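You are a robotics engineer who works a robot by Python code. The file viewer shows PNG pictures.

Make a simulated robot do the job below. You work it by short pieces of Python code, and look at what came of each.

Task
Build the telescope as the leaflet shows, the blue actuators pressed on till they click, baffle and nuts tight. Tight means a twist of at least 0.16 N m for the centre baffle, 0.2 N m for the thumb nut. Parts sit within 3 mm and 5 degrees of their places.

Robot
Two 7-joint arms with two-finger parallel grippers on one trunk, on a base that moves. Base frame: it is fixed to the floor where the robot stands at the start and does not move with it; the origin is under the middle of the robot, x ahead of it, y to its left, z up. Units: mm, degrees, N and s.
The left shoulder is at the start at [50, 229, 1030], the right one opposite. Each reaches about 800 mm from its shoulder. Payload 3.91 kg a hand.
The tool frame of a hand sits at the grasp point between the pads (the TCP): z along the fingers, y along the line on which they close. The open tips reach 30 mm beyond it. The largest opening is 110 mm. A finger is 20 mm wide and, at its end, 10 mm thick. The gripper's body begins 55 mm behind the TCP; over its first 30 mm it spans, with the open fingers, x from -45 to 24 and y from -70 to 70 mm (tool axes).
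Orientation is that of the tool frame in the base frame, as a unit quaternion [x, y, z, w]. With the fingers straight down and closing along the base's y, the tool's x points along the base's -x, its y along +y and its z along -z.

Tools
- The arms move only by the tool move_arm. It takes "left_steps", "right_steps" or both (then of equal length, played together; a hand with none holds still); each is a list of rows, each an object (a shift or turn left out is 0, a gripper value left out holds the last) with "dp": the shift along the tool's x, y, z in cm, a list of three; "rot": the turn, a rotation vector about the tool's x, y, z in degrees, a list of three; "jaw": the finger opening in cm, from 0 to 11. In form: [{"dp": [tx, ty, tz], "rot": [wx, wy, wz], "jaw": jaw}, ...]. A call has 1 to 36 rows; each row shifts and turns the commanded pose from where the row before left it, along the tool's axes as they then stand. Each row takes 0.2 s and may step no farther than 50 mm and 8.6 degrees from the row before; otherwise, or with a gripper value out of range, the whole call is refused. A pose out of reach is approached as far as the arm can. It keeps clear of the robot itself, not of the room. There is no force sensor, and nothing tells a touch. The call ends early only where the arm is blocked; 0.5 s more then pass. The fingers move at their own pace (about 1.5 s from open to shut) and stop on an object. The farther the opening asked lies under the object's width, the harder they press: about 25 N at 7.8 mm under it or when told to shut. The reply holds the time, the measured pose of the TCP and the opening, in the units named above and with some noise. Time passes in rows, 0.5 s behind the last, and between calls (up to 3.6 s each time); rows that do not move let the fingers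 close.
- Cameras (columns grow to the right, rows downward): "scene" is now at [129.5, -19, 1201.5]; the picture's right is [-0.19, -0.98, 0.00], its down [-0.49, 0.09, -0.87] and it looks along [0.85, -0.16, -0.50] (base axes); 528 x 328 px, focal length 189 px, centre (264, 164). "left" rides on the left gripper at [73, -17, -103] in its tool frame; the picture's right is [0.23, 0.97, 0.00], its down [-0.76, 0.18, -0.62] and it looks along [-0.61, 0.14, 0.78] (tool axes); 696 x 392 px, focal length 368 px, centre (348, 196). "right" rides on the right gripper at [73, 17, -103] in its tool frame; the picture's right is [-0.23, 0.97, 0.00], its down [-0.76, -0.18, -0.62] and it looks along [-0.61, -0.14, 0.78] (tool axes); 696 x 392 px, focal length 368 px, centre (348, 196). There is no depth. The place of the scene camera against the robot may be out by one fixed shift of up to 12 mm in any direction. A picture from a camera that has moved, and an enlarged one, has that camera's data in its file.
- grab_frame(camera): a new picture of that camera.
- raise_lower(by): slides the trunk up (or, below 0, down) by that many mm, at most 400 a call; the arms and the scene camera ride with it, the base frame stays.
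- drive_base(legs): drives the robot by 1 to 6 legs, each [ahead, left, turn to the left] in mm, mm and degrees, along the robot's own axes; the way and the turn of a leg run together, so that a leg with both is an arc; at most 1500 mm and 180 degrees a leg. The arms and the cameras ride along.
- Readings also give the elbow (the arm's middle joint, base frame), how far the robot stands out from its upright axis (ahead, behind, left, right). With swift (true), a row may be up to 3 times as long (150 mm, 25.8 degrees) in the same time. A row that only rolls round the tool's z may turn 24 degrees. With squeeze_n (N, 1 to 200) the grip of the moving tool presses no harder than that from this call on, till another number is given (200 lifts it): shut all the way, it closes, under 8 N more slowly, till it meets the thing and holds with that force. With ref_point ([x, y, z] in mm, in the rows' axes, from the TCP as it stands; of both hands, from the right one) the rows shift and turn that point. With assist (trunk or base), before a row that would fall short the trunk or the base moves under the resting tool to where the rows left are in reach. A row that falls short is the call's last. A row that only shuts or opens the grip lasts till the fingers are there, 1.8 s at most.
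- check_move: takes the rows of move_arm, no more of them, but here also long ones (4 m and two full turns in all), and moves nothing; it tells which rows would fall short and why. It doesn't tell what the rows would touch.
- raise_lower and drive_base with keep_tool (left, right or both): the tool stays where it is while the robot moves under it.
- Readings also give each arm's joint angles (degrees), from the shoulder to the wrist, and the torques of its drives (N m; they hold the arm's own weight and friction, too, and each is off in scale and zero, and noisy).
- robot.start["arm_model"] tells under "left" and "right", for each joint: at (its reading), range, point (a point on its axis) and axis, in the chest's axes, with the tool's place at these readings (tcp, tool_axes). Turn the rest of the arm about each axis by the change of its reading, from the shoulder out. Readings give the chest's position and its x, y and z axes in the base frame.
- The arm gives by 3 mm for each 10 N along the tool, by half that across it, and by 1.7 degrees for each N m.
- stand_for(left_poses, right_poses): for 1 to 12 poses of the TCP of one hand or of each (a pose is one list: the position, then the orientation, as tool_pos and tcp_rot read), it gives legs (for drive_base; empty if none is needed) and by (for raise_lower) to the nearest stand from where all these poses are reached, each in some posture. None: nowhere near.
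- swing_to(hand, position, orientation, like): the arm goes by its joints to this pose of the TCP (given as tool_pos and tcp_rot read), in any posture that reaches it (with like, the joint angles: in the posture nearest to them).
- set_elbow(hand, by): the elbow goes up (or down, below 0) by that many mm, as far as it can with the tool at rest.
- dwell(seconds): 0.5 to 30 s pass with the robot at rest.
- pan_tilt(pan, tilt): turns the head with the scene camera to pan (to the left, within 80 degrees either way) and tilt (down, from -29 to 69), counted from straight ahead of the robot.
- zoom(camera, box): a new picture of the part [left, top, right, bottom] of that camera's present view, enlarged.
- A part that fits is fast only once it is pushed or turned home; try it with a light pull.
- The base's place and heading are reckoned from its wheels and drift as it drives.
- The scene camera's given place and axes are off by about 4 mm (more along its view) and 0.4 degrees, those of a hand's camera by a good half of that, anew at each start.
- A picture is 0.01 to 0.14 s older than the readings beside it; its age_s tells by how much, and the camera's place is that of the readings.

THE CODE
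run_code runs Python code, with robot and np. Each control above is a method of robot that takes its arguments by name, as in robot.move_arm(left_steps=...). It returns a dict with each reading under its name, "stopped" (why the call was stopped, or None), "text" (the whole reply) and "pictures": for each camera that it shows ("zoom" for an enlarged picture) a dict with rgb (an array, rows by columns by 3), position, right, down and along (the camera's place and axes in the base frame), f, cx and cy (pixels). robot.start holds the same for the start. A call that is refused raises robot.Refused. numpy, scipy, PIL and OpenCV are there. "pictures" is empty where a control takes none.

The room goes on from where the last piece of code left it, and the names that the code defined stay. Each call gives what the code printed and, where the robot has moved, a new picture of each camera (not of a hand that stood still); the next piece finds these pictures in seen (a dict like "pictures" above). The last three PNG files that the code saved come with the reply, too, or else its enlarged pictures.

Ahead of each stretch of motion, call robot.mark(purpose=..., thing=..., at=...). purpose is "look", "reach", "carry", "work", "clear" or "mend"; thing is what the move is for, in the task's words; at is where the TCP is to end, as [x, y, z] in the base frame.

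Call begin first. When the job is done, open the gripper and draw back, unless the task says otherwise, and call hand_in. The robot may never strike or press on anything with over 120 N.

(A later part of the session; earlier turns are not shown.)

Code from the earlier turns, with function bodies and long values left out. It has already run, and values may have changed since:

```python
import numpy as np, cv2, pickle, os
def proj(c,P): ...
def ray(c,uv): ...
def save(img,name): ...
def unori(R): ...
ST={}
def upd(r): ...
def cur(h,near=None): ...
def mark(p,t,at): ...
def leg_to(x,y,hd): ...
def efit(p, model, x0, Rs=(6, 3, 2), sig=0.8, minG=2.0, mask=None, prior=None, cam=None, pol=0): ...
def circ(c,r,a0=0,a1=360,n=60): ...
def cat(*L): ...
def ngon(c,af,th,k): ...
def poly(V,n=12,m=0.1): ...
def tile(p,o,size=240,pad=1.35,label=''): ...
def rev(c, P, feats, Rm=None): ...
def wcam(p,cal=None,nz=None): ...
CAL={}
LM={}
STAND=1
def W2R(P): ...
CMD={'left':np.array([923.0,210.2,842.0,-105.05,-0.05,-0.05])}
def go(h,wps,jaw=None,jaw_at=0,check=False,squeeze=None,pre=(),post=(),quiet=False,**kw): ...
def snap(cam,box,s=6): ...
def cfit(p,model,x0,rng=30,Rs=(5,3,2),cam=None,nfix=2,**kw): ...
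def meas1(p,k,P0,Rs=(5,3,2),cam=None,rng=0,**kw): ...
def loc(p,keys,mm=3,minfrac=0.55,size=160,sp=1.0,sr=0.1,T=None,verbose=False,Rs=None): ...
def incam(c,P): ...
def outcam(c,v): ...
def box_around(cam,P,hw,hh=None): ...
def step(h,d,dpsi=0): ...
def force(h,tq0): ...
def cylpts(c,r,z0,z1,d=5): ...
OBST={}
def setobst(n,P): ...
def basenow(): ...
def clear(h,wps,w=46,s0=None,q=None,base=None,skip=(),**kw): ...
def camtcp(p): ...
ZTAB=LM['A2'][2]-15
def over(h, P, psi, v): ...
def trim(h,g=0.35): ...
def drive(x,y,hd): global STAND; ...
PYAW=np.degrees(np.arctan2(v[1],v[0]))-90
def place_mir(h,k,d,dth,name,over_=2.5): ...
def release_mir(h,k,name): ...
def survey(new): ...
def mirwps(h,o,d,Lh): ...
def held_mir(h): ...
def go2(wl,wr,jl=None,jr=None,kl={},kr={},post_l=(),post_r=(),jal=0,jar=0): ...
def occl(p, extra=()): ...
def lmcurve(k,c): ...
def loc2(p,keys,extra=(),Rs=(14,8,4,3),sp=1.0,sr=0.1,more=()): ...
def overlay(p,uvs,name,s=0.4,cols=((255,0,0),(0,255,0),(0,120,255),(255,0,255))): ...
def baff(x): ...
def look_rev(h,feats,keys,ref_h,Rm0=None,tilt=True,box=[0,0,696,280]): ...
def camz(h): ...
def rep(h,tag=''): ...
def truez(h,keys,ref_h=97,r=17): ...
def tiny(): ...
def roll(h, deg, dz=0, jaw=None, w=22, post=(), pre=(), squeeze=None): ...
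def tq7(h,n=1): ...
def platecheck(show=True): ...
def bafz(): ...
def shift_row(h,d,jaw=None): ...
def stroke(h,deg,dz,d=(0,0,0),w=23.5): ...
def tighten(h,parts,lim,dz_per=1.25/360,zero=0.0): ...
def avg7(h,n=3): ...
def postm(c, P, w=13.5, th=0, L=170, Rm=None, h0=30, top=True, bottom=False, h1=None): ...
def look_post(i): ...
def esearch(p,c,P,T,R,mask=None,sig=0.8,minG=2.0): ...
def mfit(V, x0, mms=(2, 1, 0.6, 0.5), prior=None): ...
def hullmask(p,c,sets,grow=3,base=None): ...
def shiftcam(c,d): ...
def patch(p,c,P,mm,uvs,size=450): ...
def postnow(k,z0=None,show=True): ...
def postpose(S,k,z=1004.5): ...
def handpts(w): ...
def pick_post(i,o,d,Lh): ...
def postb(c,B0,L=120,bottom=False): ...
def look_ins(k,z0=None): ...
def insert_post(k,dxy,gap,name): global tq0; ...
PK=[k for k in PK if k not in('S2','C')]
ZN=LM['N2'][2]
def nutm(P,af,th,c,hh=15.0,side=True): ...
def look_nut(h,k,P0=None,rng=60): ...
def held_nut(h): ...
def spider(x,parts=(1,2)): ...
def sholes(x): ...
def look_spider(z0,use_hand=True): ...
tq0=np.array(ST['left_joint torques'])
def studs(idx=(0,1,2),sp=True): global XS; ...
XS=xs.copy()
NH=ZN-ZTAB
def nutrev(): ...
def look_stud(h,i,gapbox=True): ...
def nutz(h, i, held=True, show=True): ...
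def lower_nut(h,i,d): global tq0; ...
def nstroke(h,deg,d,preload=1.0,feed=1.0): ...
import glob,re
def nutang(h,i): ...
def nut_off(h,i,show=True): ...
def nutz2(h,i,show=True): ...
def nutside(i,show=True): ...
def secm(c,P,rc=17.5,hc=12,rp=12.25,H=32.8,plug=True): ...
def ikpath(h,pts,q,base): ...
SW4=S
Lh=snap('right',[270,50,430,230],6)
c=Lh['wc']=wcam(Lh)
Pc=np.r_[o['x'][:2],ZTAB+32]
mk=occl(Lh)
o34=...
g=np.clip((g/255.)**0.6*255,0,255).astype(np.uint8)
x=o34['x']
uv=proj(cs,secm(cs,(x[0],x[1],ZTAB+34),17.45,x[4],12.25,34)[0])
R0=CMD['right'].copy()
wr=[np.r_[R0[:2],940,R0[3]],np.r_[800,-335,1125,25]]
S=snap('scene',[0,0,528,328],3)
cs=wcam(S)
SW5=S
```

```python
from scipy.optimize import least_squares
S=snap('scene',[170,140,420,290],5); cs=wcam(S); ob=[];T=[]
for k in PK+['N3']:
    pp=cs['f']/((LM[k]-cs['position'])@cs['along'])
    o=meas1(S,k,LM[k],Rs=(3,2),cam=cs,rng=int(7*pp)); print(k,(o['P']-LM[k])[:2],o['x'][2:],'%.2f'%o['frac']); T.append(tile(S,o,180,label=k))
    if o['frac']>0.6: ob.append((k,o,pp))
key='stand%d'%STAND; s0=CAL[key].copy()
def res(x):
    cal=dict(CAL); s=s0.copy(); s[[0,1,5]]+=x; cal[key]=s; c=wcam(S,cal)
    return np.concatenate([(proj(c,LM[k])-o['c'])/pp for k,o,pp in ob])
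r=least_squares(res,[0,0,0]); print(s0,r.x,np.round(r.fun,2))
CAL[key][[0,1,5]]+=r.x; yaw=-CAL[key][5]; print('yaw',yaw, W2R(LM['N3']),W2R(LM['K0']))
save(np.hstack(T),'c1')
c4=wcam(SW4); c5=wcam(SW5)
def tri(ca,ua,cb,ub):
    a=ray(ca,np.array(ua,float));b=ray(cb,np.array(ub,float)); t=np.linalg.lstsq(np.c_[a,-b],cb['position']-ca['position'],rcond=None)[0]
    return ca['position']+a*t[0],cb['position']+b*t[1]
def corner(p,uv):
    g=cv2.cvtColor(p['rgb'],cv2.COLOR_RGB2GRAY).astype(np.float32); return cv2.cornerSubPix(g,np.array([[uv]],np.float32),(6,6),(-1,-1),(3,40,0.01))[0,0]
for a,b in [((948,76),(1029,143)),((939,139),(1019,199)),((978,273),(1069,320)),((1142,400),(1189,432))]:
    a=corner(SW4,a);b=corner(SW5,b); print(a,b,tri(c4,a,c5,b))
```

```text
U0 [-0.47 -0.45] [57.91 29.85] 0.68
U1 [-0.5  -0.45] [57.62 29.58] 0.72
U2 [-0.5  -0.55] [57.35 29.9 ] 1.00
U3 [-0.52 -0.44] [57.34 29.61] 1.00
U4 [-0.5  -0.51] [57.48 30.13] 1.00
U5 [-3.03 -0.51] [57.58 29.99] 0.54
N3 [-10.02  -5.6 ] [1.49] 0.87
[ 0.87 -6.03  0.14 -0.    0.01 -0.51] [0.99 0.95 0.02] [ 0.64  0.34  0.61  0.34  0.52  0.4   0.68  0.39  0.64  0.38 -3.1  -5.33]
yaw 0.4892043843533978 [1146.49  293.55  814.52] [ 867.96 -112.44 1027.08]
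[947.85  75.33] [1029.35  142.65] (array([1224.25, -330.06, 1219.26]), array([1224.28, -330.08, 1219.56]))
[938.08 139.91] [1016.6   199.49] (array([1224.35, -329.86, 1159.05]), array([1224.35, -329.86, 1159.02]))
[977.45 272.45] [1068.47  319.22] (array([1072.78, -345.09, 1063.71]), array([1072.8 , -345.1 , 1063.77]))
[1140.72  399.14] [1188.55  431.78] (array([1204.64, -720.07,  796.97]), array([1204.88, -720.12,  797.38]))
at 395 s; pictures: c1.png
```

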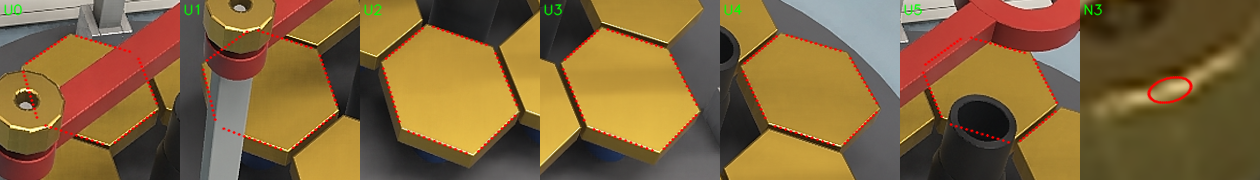

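```python
CAL[key]=s0.copy(); cs=wcam(S); ob=ob[:-1]
on=cfit(S,lambda x:rev(cs,(x[0],x[1],ZN),[('full',11.6,0),('full',3.7,0),('sil',11.7,-1,-9),('near',11.6,-10.5,0.8)]),LM['N3'][:2],10,(3,2),cs); print(on['x']-LM['N3'][:2],on['frac'])
ob.append(('N3',{'c':proj(cs,np.r_[on['x'],ZN])},2.0))
r=least_squares(res,[0,0,0]); print(r.x,np.round(r.fun,2))
CAL[key][[0,1,5]]+=r.x; yaw=-CAL[key][5]; print('yaw',yaw, W2R(LM['N3']),W2R(LM['K0']))
a=patch(S,cs,np.r_[on['x'],810],25,[on['uv']],400)
Lh=snap('left',[600,180,690,250],6); c=wcam(Lh); o2=cfit(Lh,lambda x:rev(c,(x[0],x[1],ZN),[('full',11.6,0),('full',3.7,0),('sil',11.7,-1,-9),('near',11.6,-10.5,0.8)]),LM['N3'][:2],30,(5,3,2),c); print('left cam',o2['x']-LM['N3'][:2],o2['frac'])
best=max([efit(Lh,lambda x:nutm((x[0],x[1],ZN),23,x[2],c),[o2['x'][0],o2['x'][1],th],(4,3,2),cam=c) for th in np.arange(0,30,3.)],key=lambda q:q['n']-3*q['rms']); print(best['x'],best['frac'])
save(np.hstack([a,patch(Lh,c,np.r_[o2['x'],810],25,[best['uv']],400)]),'c1')
setobst('wall',np.array([[1222,y,z] for y in np.arange(-800,700,6.) for z in np.arange(800,1400,6.)]))
print(CMD['left'],ST['left_joint angles'],basenow())
N=W2R(LM['N3'])
for psi in(-180,-174,-168):
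    wl=[np.r_[900,200,1110,-195],np.r_[N[0]-25,N[1],930,psi],np.r_[N[:2],858,psi]]
    clear('left',wl,w=42,blend=[120,50]); go('left',wl,blend=[120,50],check=True)
```

```text
[-0.2  -0.38] 0.7857142857142857
[0.49 0.48 0.  ] [ 0.03  0.01  0.03 -0.01 -0.07  0.01  0.03 -0.02 -0.04  0.    0.04  0.09]
yaw 0.5082565364343681 [1146.84  294.15  814.52] [ 868.45 -111.92 1027.08]
left cam [-1.54 -0.87] 0.4642857142857143
[1150.43  284.14   15.91] 0.8333333333333334
[ 723.4   -16.   1123.1  -212.99   -0.33    0.1 ] [110.2, 52.9, -77.2, 126.1, -62.3, 104.8, -87.3] (373.7, 88.0, -47.4, 1152.4)
clear(hand,arm): {'N3': (14, 999), 'wall': (24, 15)} ikerr 0.0 j7 -169..-88 elbz 1085 q [  47.   71.  -43.   40. -102.   84. -169.] rows 18
18 rows: left hand would fall short: row 6, 7, 8, 9 (row 6: joint 6 at its end (1 is at the shoulder); short by 8.0 mm and 0.0 degrees; another posture of the arm reaches the last pose; with assist the robot looks for a place from which the rows are in reach)
clear(hand,arm): {'N3': (14, 999), 'wall': (23, 15)} ikerr 0.0 j7 -163..-88 elbz 1085 q [  46.   71.  -42.   40. -103.   84. -163.] rows 18
18 rows: left hand would fall short: row 6, 7, 8, 9 (row 6: joint 6 at its end (1 is at the shoulder); short by 8.0 mm and 0.0 degrees; another posture of the arm reaches the last pose; with assist the robot looks for a place from which the rows are in reach)
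clear(hand,arm): {'N3': (14, 999), 'wall': (22, 15)} ikerr 0.0 j7 -157..-88 elbz 1085 q [  46.   71.  -42.   40. -103.   84. -157.] rows 18
18 rows: left hand would fall short: row 6, 7, 8, 9 (row 6: joint 6 at its end (1 is at the shoulder); short by 8.0 mm and 1.0 degrees; another posture of the arm reaches the last pose; with assist the robot looks for a place from which the rows are in reach)
at 395 s; pictures: scene, c1.png
```

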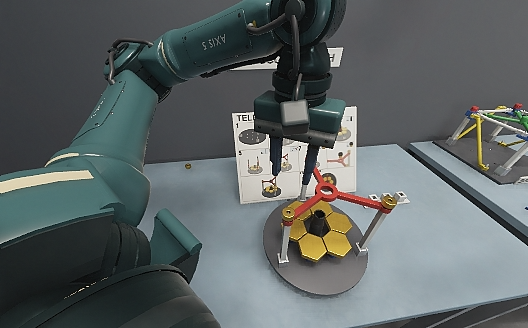

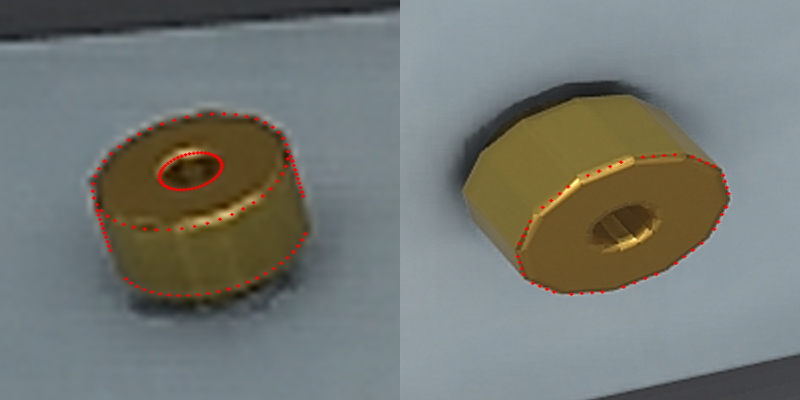

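```python
psi=-165
for mid in ([(800,130,1070,-203),(960,255,975,-185)],[(820,130,1070,-203),(980,240,975,-185)],[(790,140,1050,-203),(980,260,950,-185)]):
    wl=[np.array(m,float) for m in mid]+[np.r_[N[0]-15,N[1],905,psi],np.r_[N[:2],858,psi]]
    clear('left',wl,w=42,blend=[80,100,30]); go('left',wl+[np.r_[N[:2],833,psi]],blend=[80,100,30,5],check=True)
HP=handpts(42); print([(z,np.round(HP[(HP[:,2]<=z)&(HP[:,2]>z-20)].min(0)[:2]),np.round(HP[(HP[:,2]<=z)&(HP[:,2]>z-20)].max(0)[:2])) for z in range(-50,-150,-20)])
Z=snap('scene',[330,0,528,200],4); save(Z['rgb'],'c1')
```

```text
clear(hand,arm): {'N3': (14, 999), 'wall': (21, 15)} ikerr 0.0 j7 -154..-88 elbz 1129 q [  79.   74. -103.   40.  -74.   73. -154.] rows 18
19 rows: every row is in reach
clear(hand,arm): {'N3': (14, 999), 'wall': (21, 15)} ikerr 0.0 j7 -154..-88 elbz 1128 q [  79.   74. -101.   40.  -74.   73. -154.] rows 18
18 rows: every row is in reach
clear(hand,arm): {'N3': (14, 999), 'wall': (21, 15)} ikerr 0.0 j7 -154..-88 elbz 1129 q [  80.   74. -103.   40.  -74.   73. -154.] rows 18
19 rows: every row is in reach
[(-50, array([-45., -70.]), array([24., 70.])), (-70, array([-45., -70.]), array([100.,  70.])), (-90, array([-45., -70.]), array([100.,  70.])), (-110, array([-45., -45.]), array([100.,  45.])), (-130, array([-45., -45.]), array([100.,  45.]))]
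at 395 s; pictures: scene, c1.png
```

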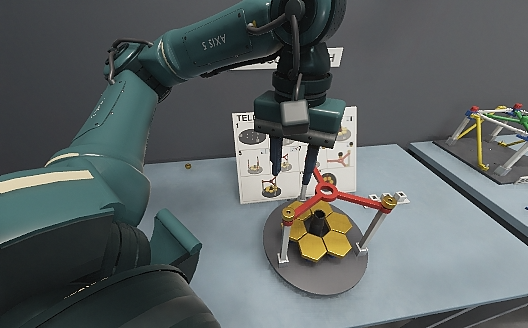

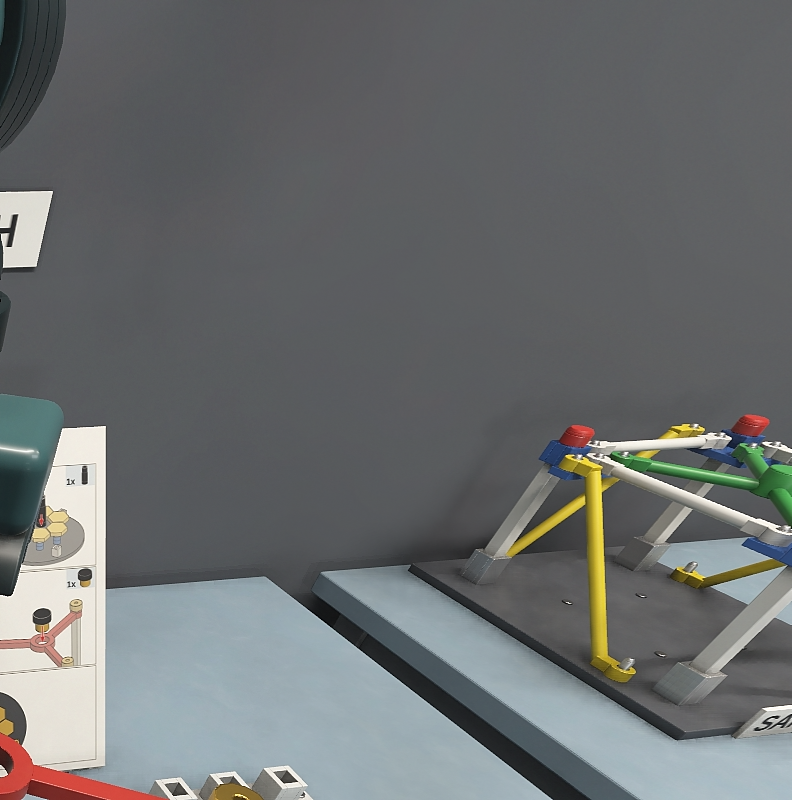

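```python
mid=[(820,130,1070,-203),(980,240,975,-185)]
Nn=N+[-0.7,-0.5,0]
wl=[np.array(m,float) for m in mid]+[np.r_[Nn[0]-15,Nn[1],905,psi],np.r_[Nn[:2],858,psi]]
mark('reach','thumb nut',np.r_[Nn[:2],833])
go('left',wl,blend=[80,100,30],quiet=True); trim('left'); print(ST['left_joint angles'],ST['stopped'],ST['chest position'])
Lh,nb,nh,P,R=look_nut('left','N3')
save(patch(Lh,Lh['wc'],np.r_[nb['x'][:2],ZN],22,[nb['uv'],nh['uv']],450),'c1')
```

```text
rows 18 read-cmd [-2.24  0.35 -1.    0.17  0.    0.  ]
[79.8, 74.6, -103.0, 40.9, -74.1, 73.3, -153.3] None [373.7, 88.0, 1152.1]
left nut 12-gon [1151.37  285.03   22.67   19.34] 0.90 hole [1151.4   285.      3.42] 0.75 tcp [1148.26  283.63  857.17] psi -165.4
at 399 s; pictures: scene, left, c1.png
```

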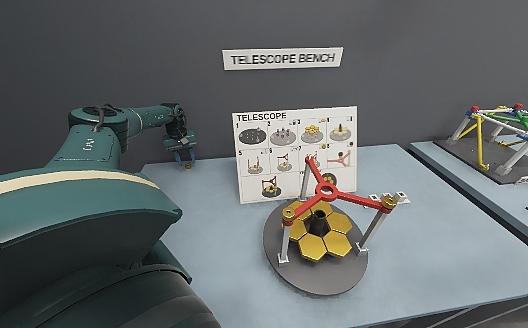

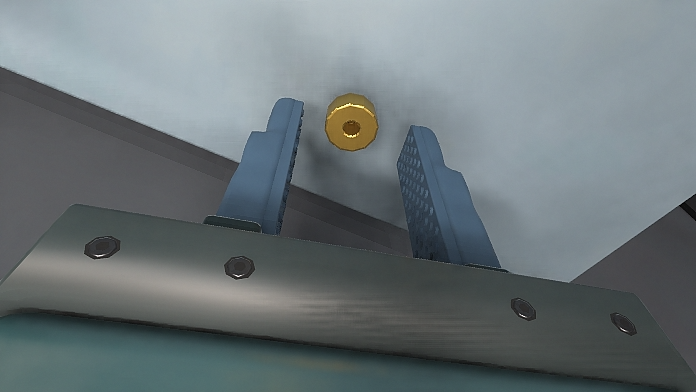

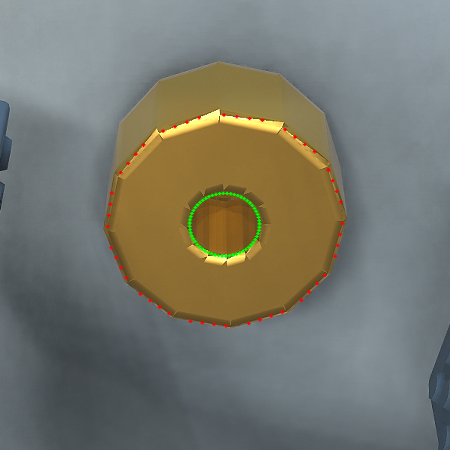

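```python
d=np.r_[nb['x'][:2],ZTAB+33]-P; print(d)
go('left',[step('left',[d[0],d[1],-12],2.0),step('left',d,2.0)],v=10,acc=5,blend=6,post=[{'jaw':0}],quiet=True); print(ST['left_grip_width'],ST['stopped'])
HELD,im=held_nut('left'); save(im,'c1')
# stud K0 and the spider from this stand
S=snap('scene',[270,140,410,280],6); cs=loc(S,PK,mm=2.5,minfrac=0.7); K=LM['K0']
u=ray(cs,proj(cs,K))[:2]; u/=np.linalg.norm(u); n=np.array([-u[1],u[0]])
os_=efit(S,lambda x:rev(cs,np.r_[K[:2]+n*x[0],1015],[('sil',x[1],3,11)]),[0,2.9],(5,3,2),cam=cs); print('stud side,r',n,os_['x'],os_['frac'])
ob=efit(S,lambda x:rev(cs,np.r_[x[:2],XS[2]],[('far',10.8,0,0.9),('near',10.7,0,0.9),('sil',10.9,-11,-1)]),K[:2],(5,3,2),cam=cs); print('boss',ob['x']-K[:2],ob['frac'],'model',sholes(XS)[0][:2]-K[:2])
save(patch(S,cs,K-[0,0,8],22,[os_['uv'],ob['uv'],proj(cs,circ(K,2.2,n=12)[0])],600),'c2')
```

```text
[  3.11   1.41 -24.68]
  rows 5 read-cmd [ 0.23  0.72  0.23 -0.04 -0.02  0.11]
22.4 None
left nut top in tool [-0.24  0.2  18.88] dth 2.4 40 47
scene nz [ 0.08  0.01 -0.08  0.   -0.    0.01] {'U1': 0.3, 'U2': 0.3, 'U3': 0.2, 'U4': 0.2}
stud side,r [0.42 0.91] [0.42 2.42] 0.95
boss [-0.48  0.88] 0.6764705882352942 model [-0.69  0.81]
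at 401 s; pictures: scene, left, c1.png, c2.png
```

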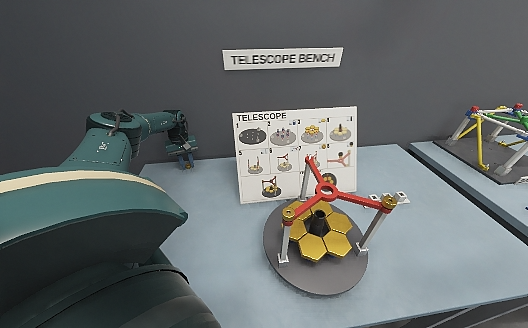

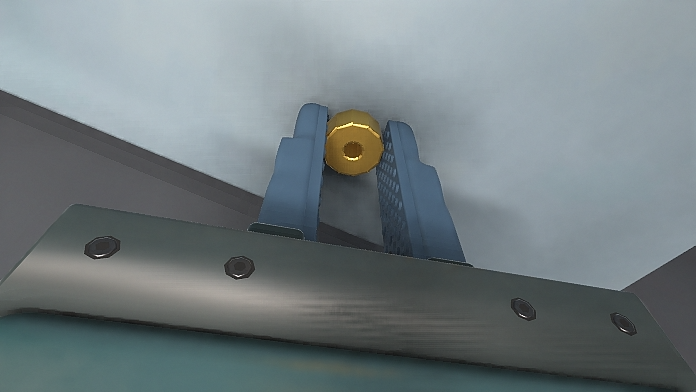

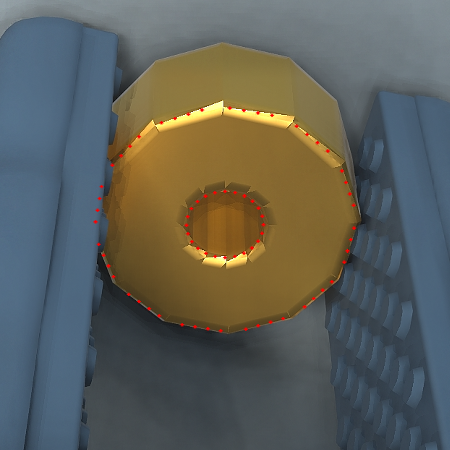

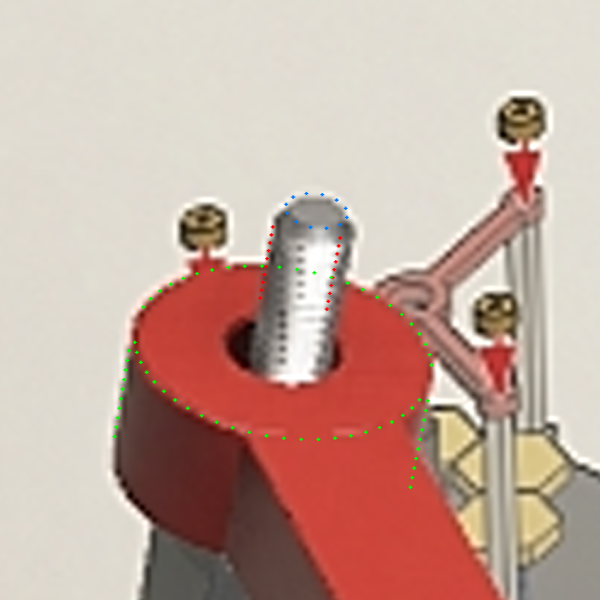

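```python
del OBST['N3']
L0=CMD['left'].copy(); tl=over('left',LM['K0']+[0,0,6+NH],58,HELD); print(tl)
for mid in ([(985,235,975,-95),(850,100,1075,-20)],[(1000,230,985,-95),(880,90,1085,-20)]):
    wl=[np.r_[L0[0]-8,L0[1],875,L0[3]+5]]+[np.array(m,float) for m in mid]+[np.r_[tl[0],tl[1]+10,1100,50],tl]
    clear('left',wl,w=23,blend=[25,100,80,25]); go('left',wl,blend=[25,100,80,25],check=True)
```

```text
[ 868.4  -111.61 1067.06   58.  ]
clear(hand,arm): {'wall': (22, 16), 'pS0': (8, 999), 'spider': (22, 999)} ikerr 0.0 j7 -151..155 elbz 1124 q [101.  46. -87.  94. -81. 101. 155.] rows 30
30 rows: every row is in reach
clear(hand,arm): {'leaf': (44, 125), 'wall': (22, 16), 'pS0': (8, 999), 'spider': (22, 999)} ikerr 0.0 j7 -151..154 elbz 1124 q [102.  46. -88.  94. -81. 100. 154.] rows 30
30 rows: every row is in reach
at 401 s; pictures: scene
```

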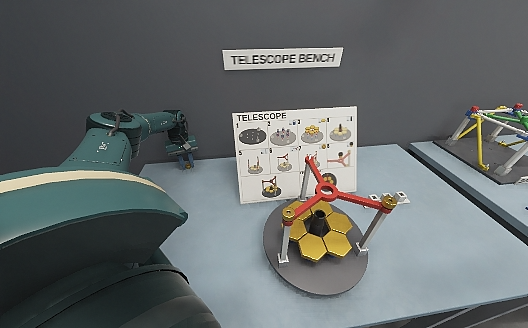

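```python
tl=over('left',LM['K0']+[0,0,6+NH],63,HELD)
mid=[(985,235,975,-95),(850,100,1075,-20)]
wl=[np.r_[L0[0]-8,L0[1],875,L0[3]+5]]+[np.array(m,float) for m in mid]+[np.r_[tl[0],tl[1]+10,1100,54],tl]
mark('carry','thumb nut',tl[:3])
go('left',wl,blend=[25,100,80,25],quiet=True); trim('left'); print(ST['left_joint angles'],ST['stopped'],ST['left_grip_width'],ST['chest position'])
dh,ds=look_stud('left',0)
import shutil; 
def side_off(h,i):
    K=LM['K%d'%i]; S=snap('scene',[270,130,410,280],6); cs=loc(S,PK,mm=2.5,minfrac=0.7); u=ray(cs,proj(cs,K))[:2]; u/=np.linalg.norm(u); n=np.array([-u[1],u[0]]); return S,cs,u,n
S,cs,u,n=side_off('left',0); save(patch(S,cs,LM['K0']+[0,0,5],26,[proj(cs,circ(LM['K0'],2.2,n=12)[0]),proj(cs,circ(LM['K0']+[0,0,NH]-dh,3.6,n=16)[0])],600),'c2')
```

```text
rows 30 read-cmd [ 0.23  0.52 -0.76 -0.23 -0.12  0.2 ]
[102.5, 46.4, -88.6, 94.4, -80.2, 99.5, 159.1] None 22.0 [373.1, 88.9, 1152.6]
left loc2 [-0.06  0.22  0.31 -0.06 -0.05 -0.02] n 169 of 306 rms 0.51
no landmarks in scene
to stud: hand [ 2.76  0.32 -4.72] scene [ 7.28 -2.58 -4.72] 0.64
scene nz [ 0.05  0.08  0.04  0.01 -0.01 -0.  ] {'U1': 0.3, 'U2': 0.3, 'U3': 0.2, 'U4': 0.2}
at 407 s; pictures: scene, left, c1.png, c2.png
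```

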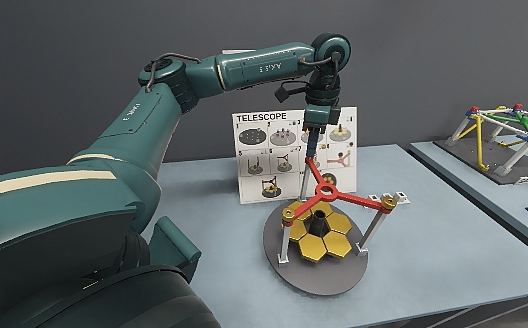

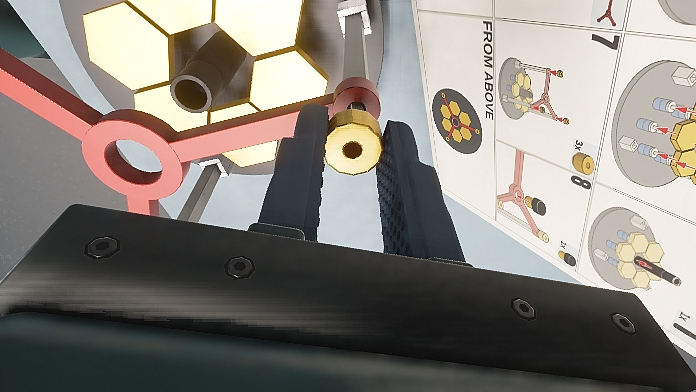

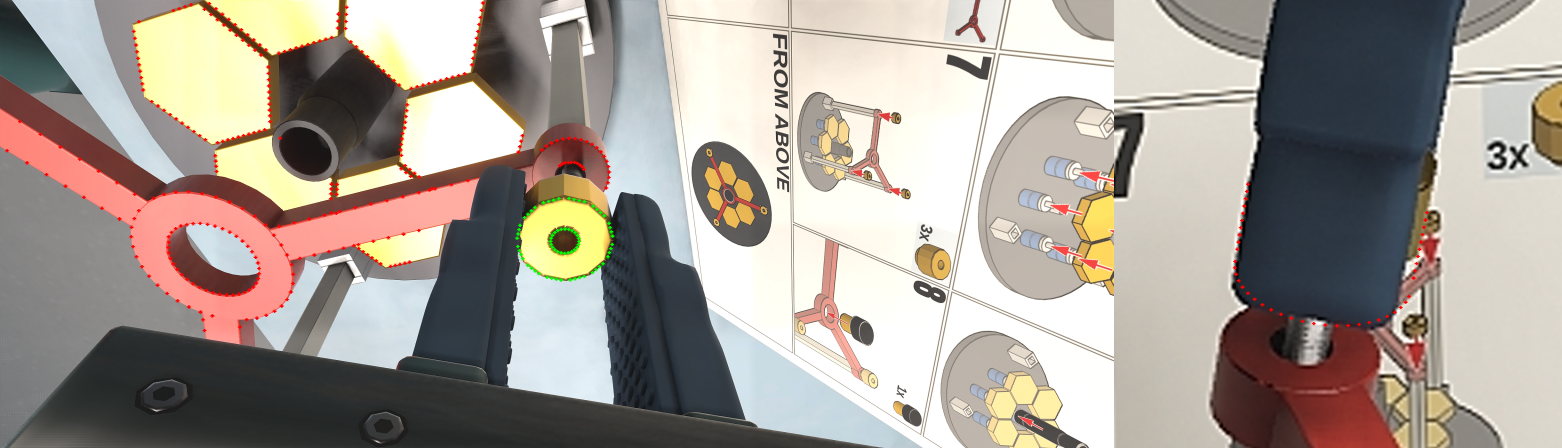

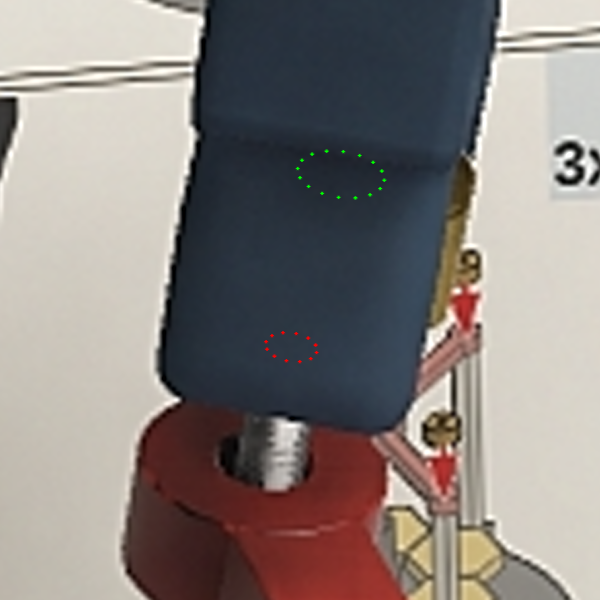

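```python
h='left';K=LM['K0']; Lh=snap(h,[0,0,696,280],5); c=Lh['wc']=wcam(Lh); P0=outcam(c,HELD); ex=[cylpts(P0,12.5,P0[2]-NH,P0[2],10)]
c=loc2(Lh,PK,ex,Rs=(14,8,4,3)); P0=outcam(c,HELD)
u2=ray(c,proj(c,P0))[:2]; u2/=np.linalg.norm(u2); n2=np.array([-u2[1],u2[0]])
ob2=efit(Lh,lambda x:rev(c,np.r_[x[:2],XS[2]],[('near',10.9,-11.7,0.8),('near',10.7,0,0.8)]),K[:2],(8,4,3),cam=c,mask=occl(Lh,ex))
op=efit(Lh,lambda x:postm(c,np.r_[K[:2]+n2*x[0],1002.8],12,PYAW,70,h0=0,top=False,h1=22),[0],(8,4,3),cam=c,mask=occl(Lh,ex))
oh2=efit(Lh,lambda x:cat(poly(ngon((x[0],x[1],P0[2]),22.7,x[2],12),4,0.2),circ((x[0],x[1],P0[2]),3.42,n=24)),[P0[0],P0[1],63],(6,4,3),cam=c,mask=occl(Lh))
print('nut-K',P0-K-[0,0,NH],oh2['x'][:2]-K[:2],'boss-K',ob2['x']-K[:2],'%.2f'%ob2['frac'],'| lateral',n2,'nut %.2f post %.2f (%.2f) boss %.2f'%((oh2['x'][:2]-K[:2])@n2,op['x'][0],op['frac'],(ob2['x']-K[:2])@n2))
st=proj(c,rev(c,np.r_[K[:2],1015],[('sil',2.9,0,11),('near',2.9,0)])[0])
g=patch(Lh,c,K-[0,0,10],26,[op['uv'],ob2['uv'],oh2['uv'],st],800); save(np.clip((g/255.)**0.7*255,0,255).astype(np.uint8),'c1')
```

```text
left loc2 [ 0.37 -0.16  0.37 -0.01 -0.   -0.  ] n 108 of 165 rms 0.38
nut-K [-2.48 -0.66  4.73] [-2.4  -0.59] boss-K [-0.34  0.4 ] 0.67 | lateral [ 0.97 -0.24] nut -2.19 post -0.07 (0.38) boss -0.42
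at 407 s; pictures: c1.png
```

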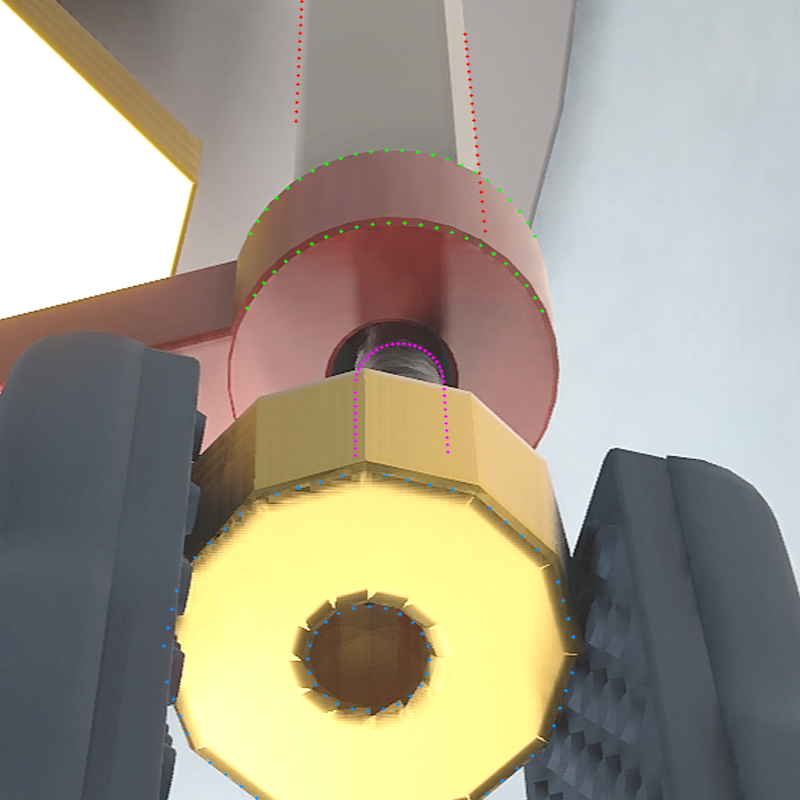

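```python
mark('carry','thumb nut',CMD['left'][:3]+[2.3,0.5,-14])
go('left',[step('left',[2.3,0.5,-2.5])],v=4,acc=2,quiet=True)
d=nut_off('left',0)
S,cs,u,n=side_off('left',0); Pn=LM['K0']+[0,0,NH]+d
os_=efit(S,lambda x:rev(cs,np.r_[Pn[:2]+n*x[0],Pn[2]],[('sil',11.55,-1,-9)]),[0],(5,3,2),cam=cs); print(os_['x'],os_['frac'],'lateral n',d[:2]@n)
save(patch(S,cs,LM['K0']+[0,0,5],26,[proj(cs,rev(cs,Pn,[('sil',11.55,-1,-9)])[0]),proj(cs,rev(cs,LM['K0'],[('sil',2.9,-12,-4)])[0])],600),'c2')
```

```text
rows 2 read-cmd [-0.85 -0.26  0.41 -0.25 -0.08  0.13]
left loc2 [-0.95 -0.3   1.25 -0.02  0.09 -0.  ] n 106 of 164 rms 0.48
nut-K [-0.29 -1.29  3.43] boss-K [-0.43  0.52] 0.67 | lateral [ 0.97 -0.24] nut 0.03 post -0.20 boss -0.54
scene nz [ 0.06  0.08  0.02  0.01 -0.01 -0.  ] {'U1': 0.2, 'U2': 0.3, 'U3': 0.2, 'U4': 0.2}
[1.34] 0.75 lateral n -1.2959914524411167
at 408 s; pictures: scene, c1.png, c2.png
```

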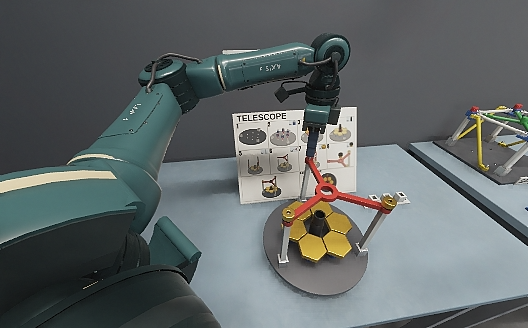

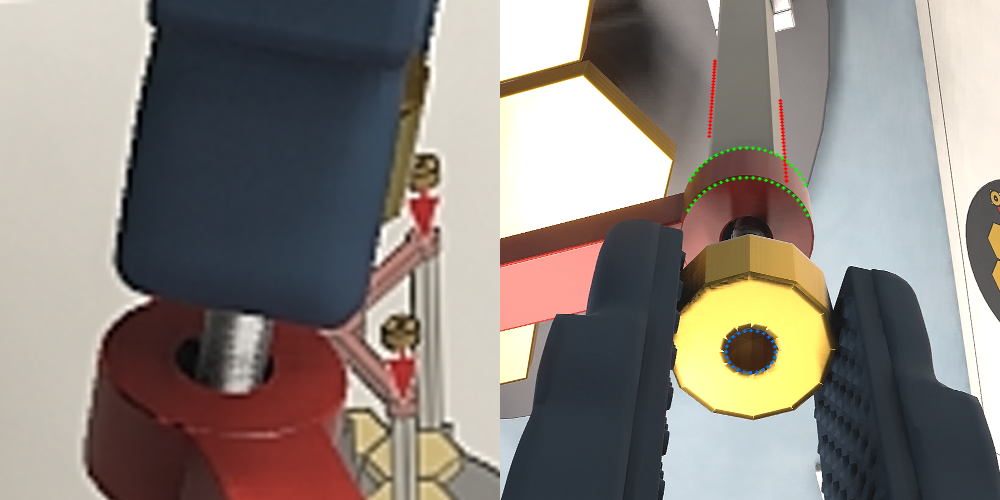

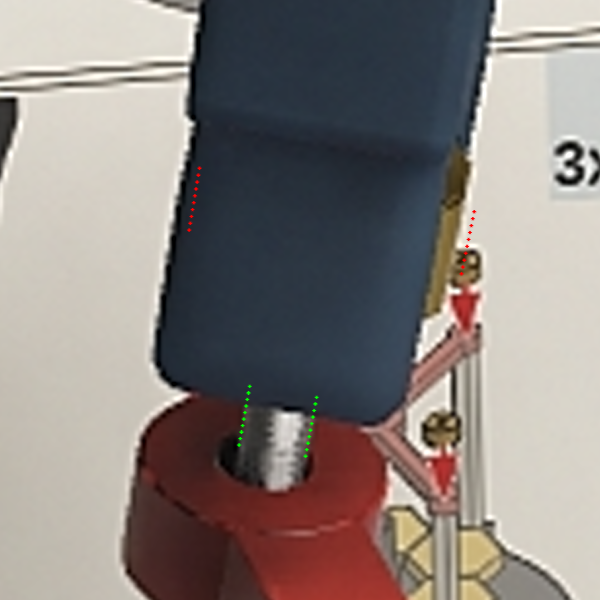

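```python
ok=lower_nut('left',0,np.array([-0.1,0.05,-3.0])); print(ok)
d=nut_off('left',0)
```

```text
rows 3 read-cmd [-0.75 -1.41  1.11 -0.25 -0.08  0.13]
  lag 0.7 F [0.44 2.32 0.42]
  rows 3 read-cmd [-0.85 -0.21  1.81  0.01 -0.08  0.13]
  lag 2.3 F [ 0.17  1.15 -2.08]
True
left loc2 [ 0.06 -0.47  0.19 -0.01  0.    0.03] n 116 of 169 rms 0.51
nut-K [-0.31 -1.62 -8.11] boss-K [-0.21  0.05] 0.52 | lateral [ 0.97 -0.23] nut 0.07 post 0.06 boss -0.22
at 410 s; pictures: scene, left, c1.png
```

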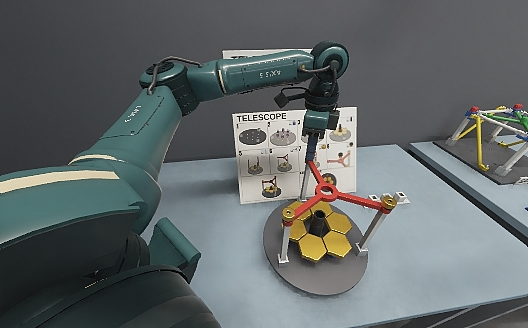

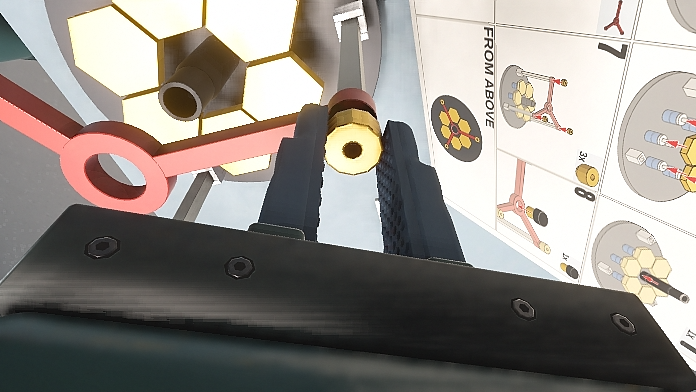

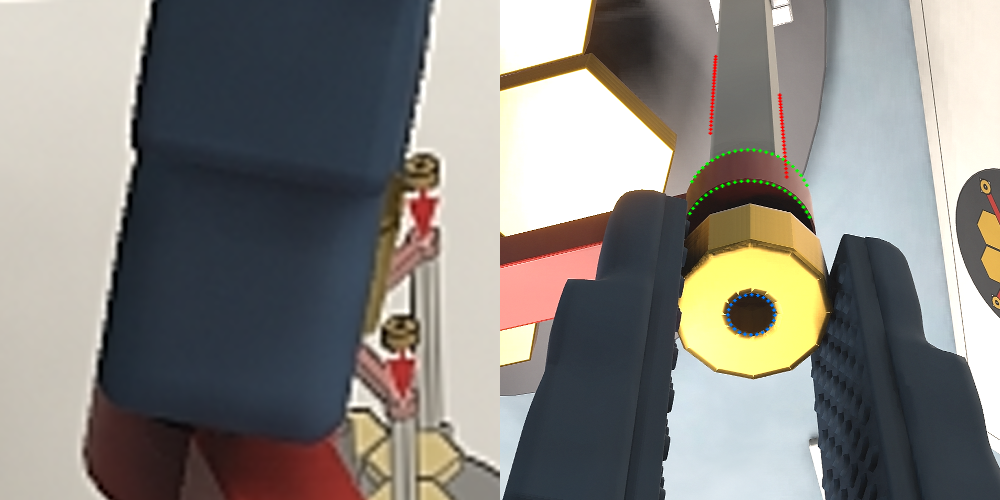

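```python
mark('work','thumb nut',CMD['left'][:3])
roll('left',330,1.3,w=23.8); print(ST['left_joint torques'][6],ST['left_joint angles'][6],ST['left_grip_width'],ST['stopped'],force('left',tq0), cur('left',CMD['left'][3])-CMD['left'])
roll('left',-330,-1.7,w=23.8,pre=[{'jaw':3.5}]); print(ST['left_joint torques'][6],ST['left_joint angles'][6],ST['left_grip_width'],ST['stopped'])
o=nutz('left',0,held=False); o=nutz2('left',0)
```

```text
-0.09 -170.5 22.0 None [ 0.21  4.02 -2.53] [-0.25 -0.51  1.41 -0.    0.28  0.18]
-0.13 159.0 34.4 None
left loc2 [ 0.28  0.16 -0.66  0.01 -0.04  0.02] n 46 of 98 rms 0.48
  nut gap 5.92 side 2.01 flats-psi -0.0 (59/70) axis-tcp [-1.69  2.28] tips over spider 7.0
left loc2 [-0.12  1.81 -0.25  0.06 -0.01 -0.08] n 66 of 148 rms 0.45
  boss-K [0.47 1.3 ] 0.63 gap 6.08 side 0.90 flats -0.1 (61/69) nut-tcp [0.24 1.61] tips 7.4
at 417 s; pictures: scene, left, c1.png
```

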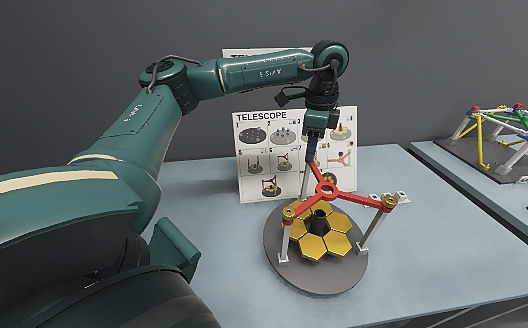

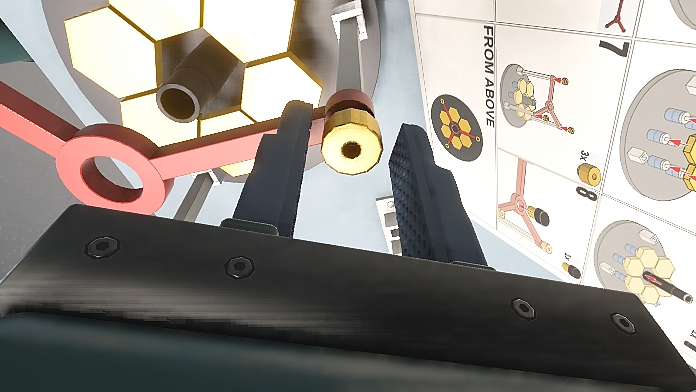

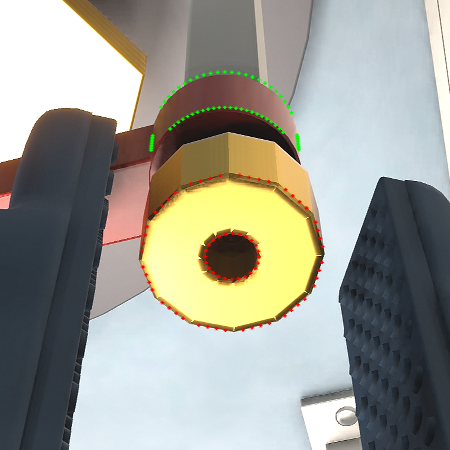

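```python
def band(h,i):
    K=LM['K%d'%i]; Lh=snap(h,[300,60,410,190],6); c=Lh['wc']=wcam(Lh); P,R=camtcp(Lh); psi=unori(R)[0]
    ob=cfit(Lh,lambda x:rev(c,np.r_[x[:2],XS[2]],[('near',10.85,-11.2,0.75),('near',10.85,-0.3,0.6)]),K[:2],45,(7,4,3),c); B=ob['x']
    m=lambda x:cat(poly(ngon(x[[0,1,3]],22.75,x[2],12),4,0.2),circ(x[[0,1,3]],3.42,n=24))
    q=cfit(Lh,m,[P[0],P[1],psi,P[2]-18],45,(7,4,3),c,mask=occl(Lh)); x=q['x']; Pn=x[[0,1,3]]
    r_=Pn-c['position']; u=r_[:2]/np.linalg.norm(r_[:2]); t=((B-c['position'][:2])@u)/(r_[:2]@u); Pa=c['position']+t*r_
    print('  gap by size %.2f'%(Pn[2]-NH-XS[2]),'on boss axis %.2f'%(Pa[2]-NH-XS[2]),'boss %.2f'%ob['frac'],'nut-tcp',Pn[:2]-P[:2],'boss-tcp',B-P[:2],'tips %.1f'%(P[2]-30-XS[2]),'flats %.1f'%((x[2]-psi+15)%30-15))
    return patch(Lh,c,np.r_[B,1018],22,[ob['uv'][::3],q['uv'][::2]],450)
IM=[band('left',0)]
roll('left',326,2.4,w=23.8,pre=[{'jaw':0}]); print(ST['left_joint torques'][6],ST['left_joint angles'][6],ST['left_grip_width'],ST['stopped'],force('left',tq0), cur('left',CMD['left'][3])-CMD['left'])
roll('left',-330,-1.8,w=23.8,pre=[{'jaw':3.5}]); print(ST['left_joint angles'][6])
IM.append(band('left',0)); save(np.hstack(IM),'c1')
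```

```text
gap by size 7.32 on boss axis 5.72 boss 0.98 nut-tcp [0.3 2.2] boss-tcp [-0.74  1.43] tips 7.7 flats 0.1
-0.1 -166.6 22.4 None [-0.86  2.03 -4.46] [-2.45 -2.81 -0.39 -0.27  0.2  -0.06]
163.4
  gap by size 4.80 on boss axis 4.70 boss 0.90 nut-tcp [-0.69  1.31] boss-tcp [-0.57  1.22] tips 5.7 flats -0.3
at 426 s; pictures: scene, left, c1.png
```

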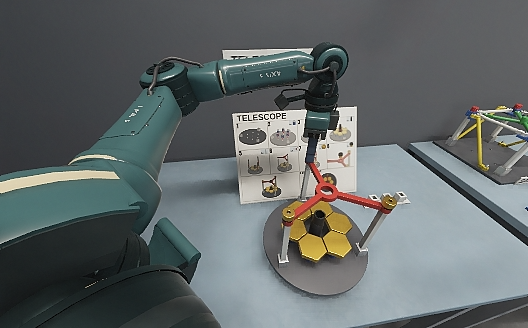

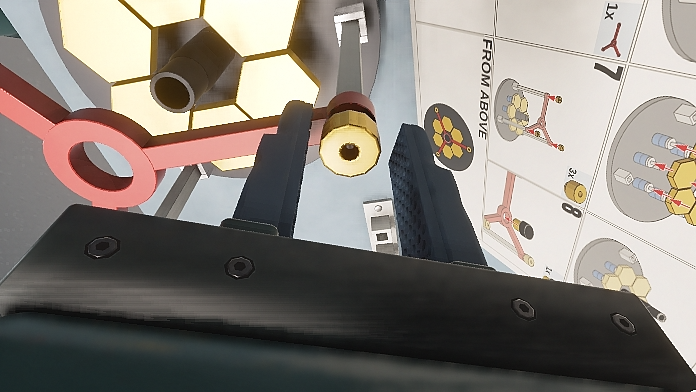

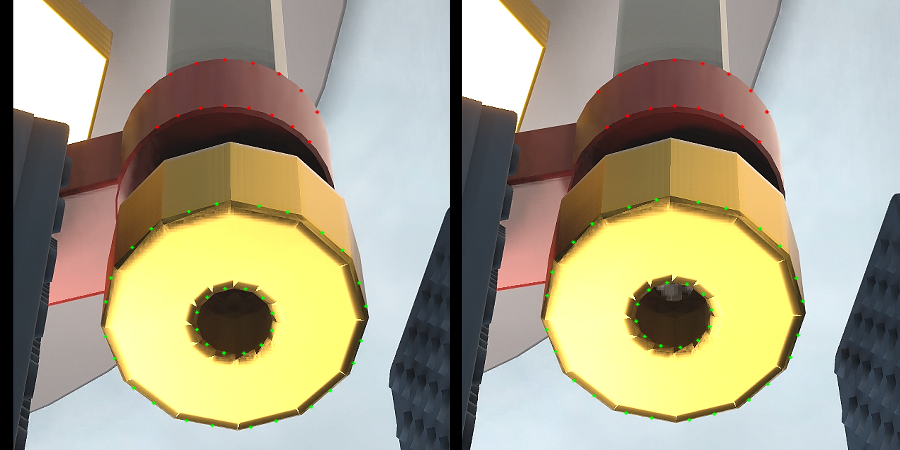

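```python
IM=IM[-1:]
for n_ in range(2):
    roll('left',330,1.1,w=23.8,pre=[shift_row('left',np.array([-0.3,0.5,0.0]))]*(n_==0)+[{'jaw':0}]) if n_==0 else roll('left',330,1.1,w=23.8,pre=[{'jaw':0}])
    t=ST['left_joint torques'][6]; print(t,ST['left_joint angles'][6],ST['left_grip_width'],ST['stopped'],force('left',tq0), cur('left',CMD['left'][3])-CMD['left'])
    if ST['stopped'] or abs(t+0.08)>0.15 or ST['left_grip_width']>22.85: print('halt'); break
    roll('left',-330,-0.9,w=23.8,pre=[{'jaw':3.5}]); IM.append(band('left',0))
save(np.hstack(IM),'c1')
```

```text
-0.11 -166.2 22.4 None [-1.32  1.99 -2.28] [-1.15 -1.31 -0.99  0.05 -0.04  0.01]
  gap by size 3.48 on boss axis 3.62 boss 1.00 nut-tcp [-0.18  1.49] boss-tcp [-0.31  1.6 ] tips 5.2 flats 0.3
-0.11 -166.3 22.7 None [-0.55  2.44  0.73] [-1.65 -0.81 -0.29 -0.03  0.03  0.09]
  gap by size 4.08 on boss axis 3.36 boss 0.69 nut-tcp [0.48 1.76] boss-tcp [-0.02  1.4 ] tips 6.1 flats -0.0
at 442 s; pictures: scene, c1.png
```

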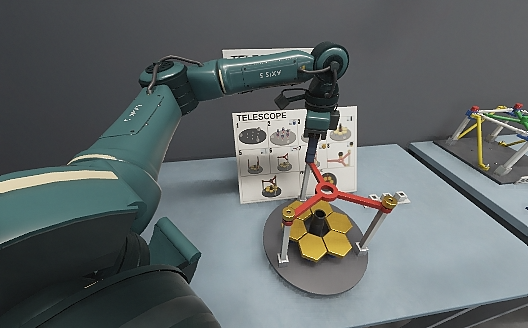

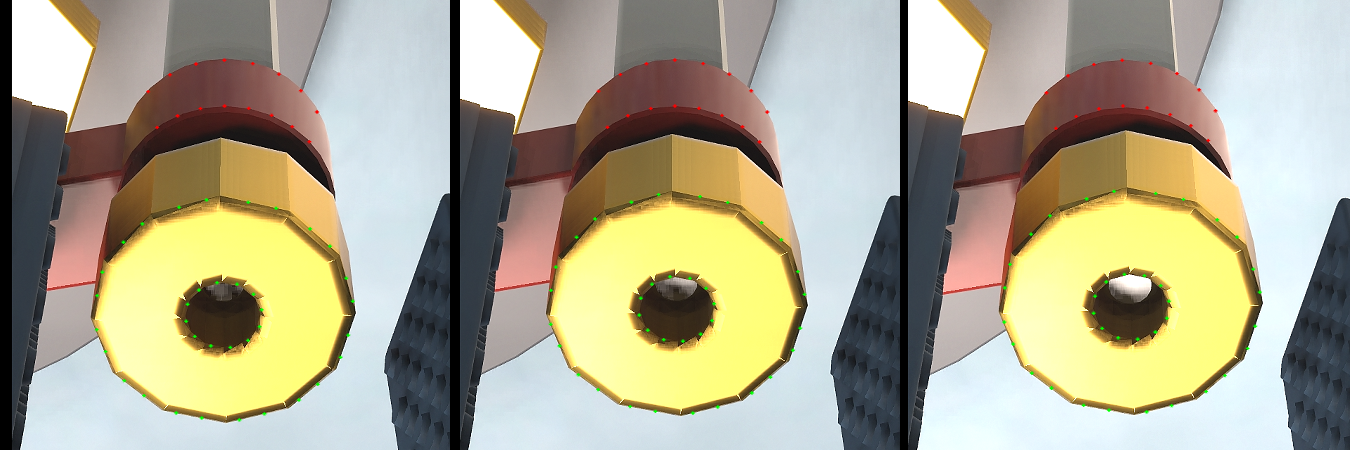

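```python
def nutang2(h):
    Lh=snap(h,[300,95,410,200],6); c=Lh['wc']=wcam(Lh); P,R=camtcp(Lh); psi=unori(R)[0]; mk=occl(Lh)
    m=lambda x:cat(poly(ngon((x[0],x[1],x[3]),22.75,x[2],12),6,0.12),circ((x[0],x[1],x[3]),3.42,n=24))
    q0=cfit(Lh,m,[P[0],P[1],psi,P[2]-19],40,(7,4,3),c,mask=mk); x0=q0['x']
    # the corners of the side faces give the angle: correlate the radial bright/dark pattern of the top chamfer
    best=[]
    for a in np.arange(-6,24,2.):
        q=efit(Lh,lambda y:m(np.r_[y[0],y[1],psi+a,y[2]]),x0[[0,1,3]],(4,3),cam=c,mask=mk); best.append((q['n']*1.0-25*q['rms'],a,q))
    s,a,q=max(best,key=lambda b:b[0]); Pn=q['x']
    # unwrap the rim for a look
    g=cv2.cvtColor(Lh['rgb'],cv2.COLOR_RGB2GRAY).astype(np.float32); an=np.arange(-60,60,0.25)+psi+(13 if h=='left' else -13)
    prof=np.mean([cv2.remap(g,*[proj(c,np.c_[Pn[0]+11.7*np.cos(np.radians(an)),Pn[1]+11.7*np.sin(np.radians(an)),np.full(len(an),Pn[2]-dz)])[:,i].astype(np.float32)[None] for i in(0,1)],cv2.INTER_LINEAR)[0] for dz in np.arange(2.5,8,0.5)],0)
    gr=np.abs(np.gradient(cv2.GaussianBlur(prof[None],(0,0),2)[0])); gr=np.sqrt(gr); w=np.abs(an-an.mean())<48
    z=(gr[w]*np.exp(1j*np.radians(an[w]*12))).sum(); corner=np.degrees(np.angle(z))/12; flat=(corner+15)%30
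    print('  lag(rim) %.0f'%a,'lag(corners) %.1f'%((flat-psi+7)%30-7),'abs %.1f'%flat,'str %.2f'%(abs(z)/gr[w].sum()))
    return patch(Lh,c,Pn,18,[q['uv'][::3]],300),flat
h='left'; RAMP=[]; IM=[]
roll(h,108,0.5,w=23.8,pre=[{'jaw':0}]); tot=108
while True:
    t=ST['left_joint torques'][6]; print(tot,'tq',t,'j7',ST['left_joint angles'][6],'w',ST['left_grip_width'],ST['stopped'])
    im,f=nutang2(h); IM.append(im); RAMP.append((tot,t,f,ST['left_grip_width']))
    if t<-0.24 or ST['left_grip_width']>22.95 or tot>=168: break
    roll(h,12,0.03,w=16); tot+=12
save(np.hstack(IM),'c1')
```

```text
108 tq -0.1 j7 55.4 w 22.5 None
  lag(rim) 2 lag(corners) 1.5 abs 20.0 str 0.19
120 tq -0.19 j7 43.6 w 22.5 None
  lag(rim) 4 lag(corners) 2.2 abs 8.9 str 0.19
132 tq -0.26 j7 31.6 w 22.5 None
  lag(rim) 2 lag(corners) 2.5 abs 27.0 str 0.22
at 446 s; pictures: scene, left, c1.png
```

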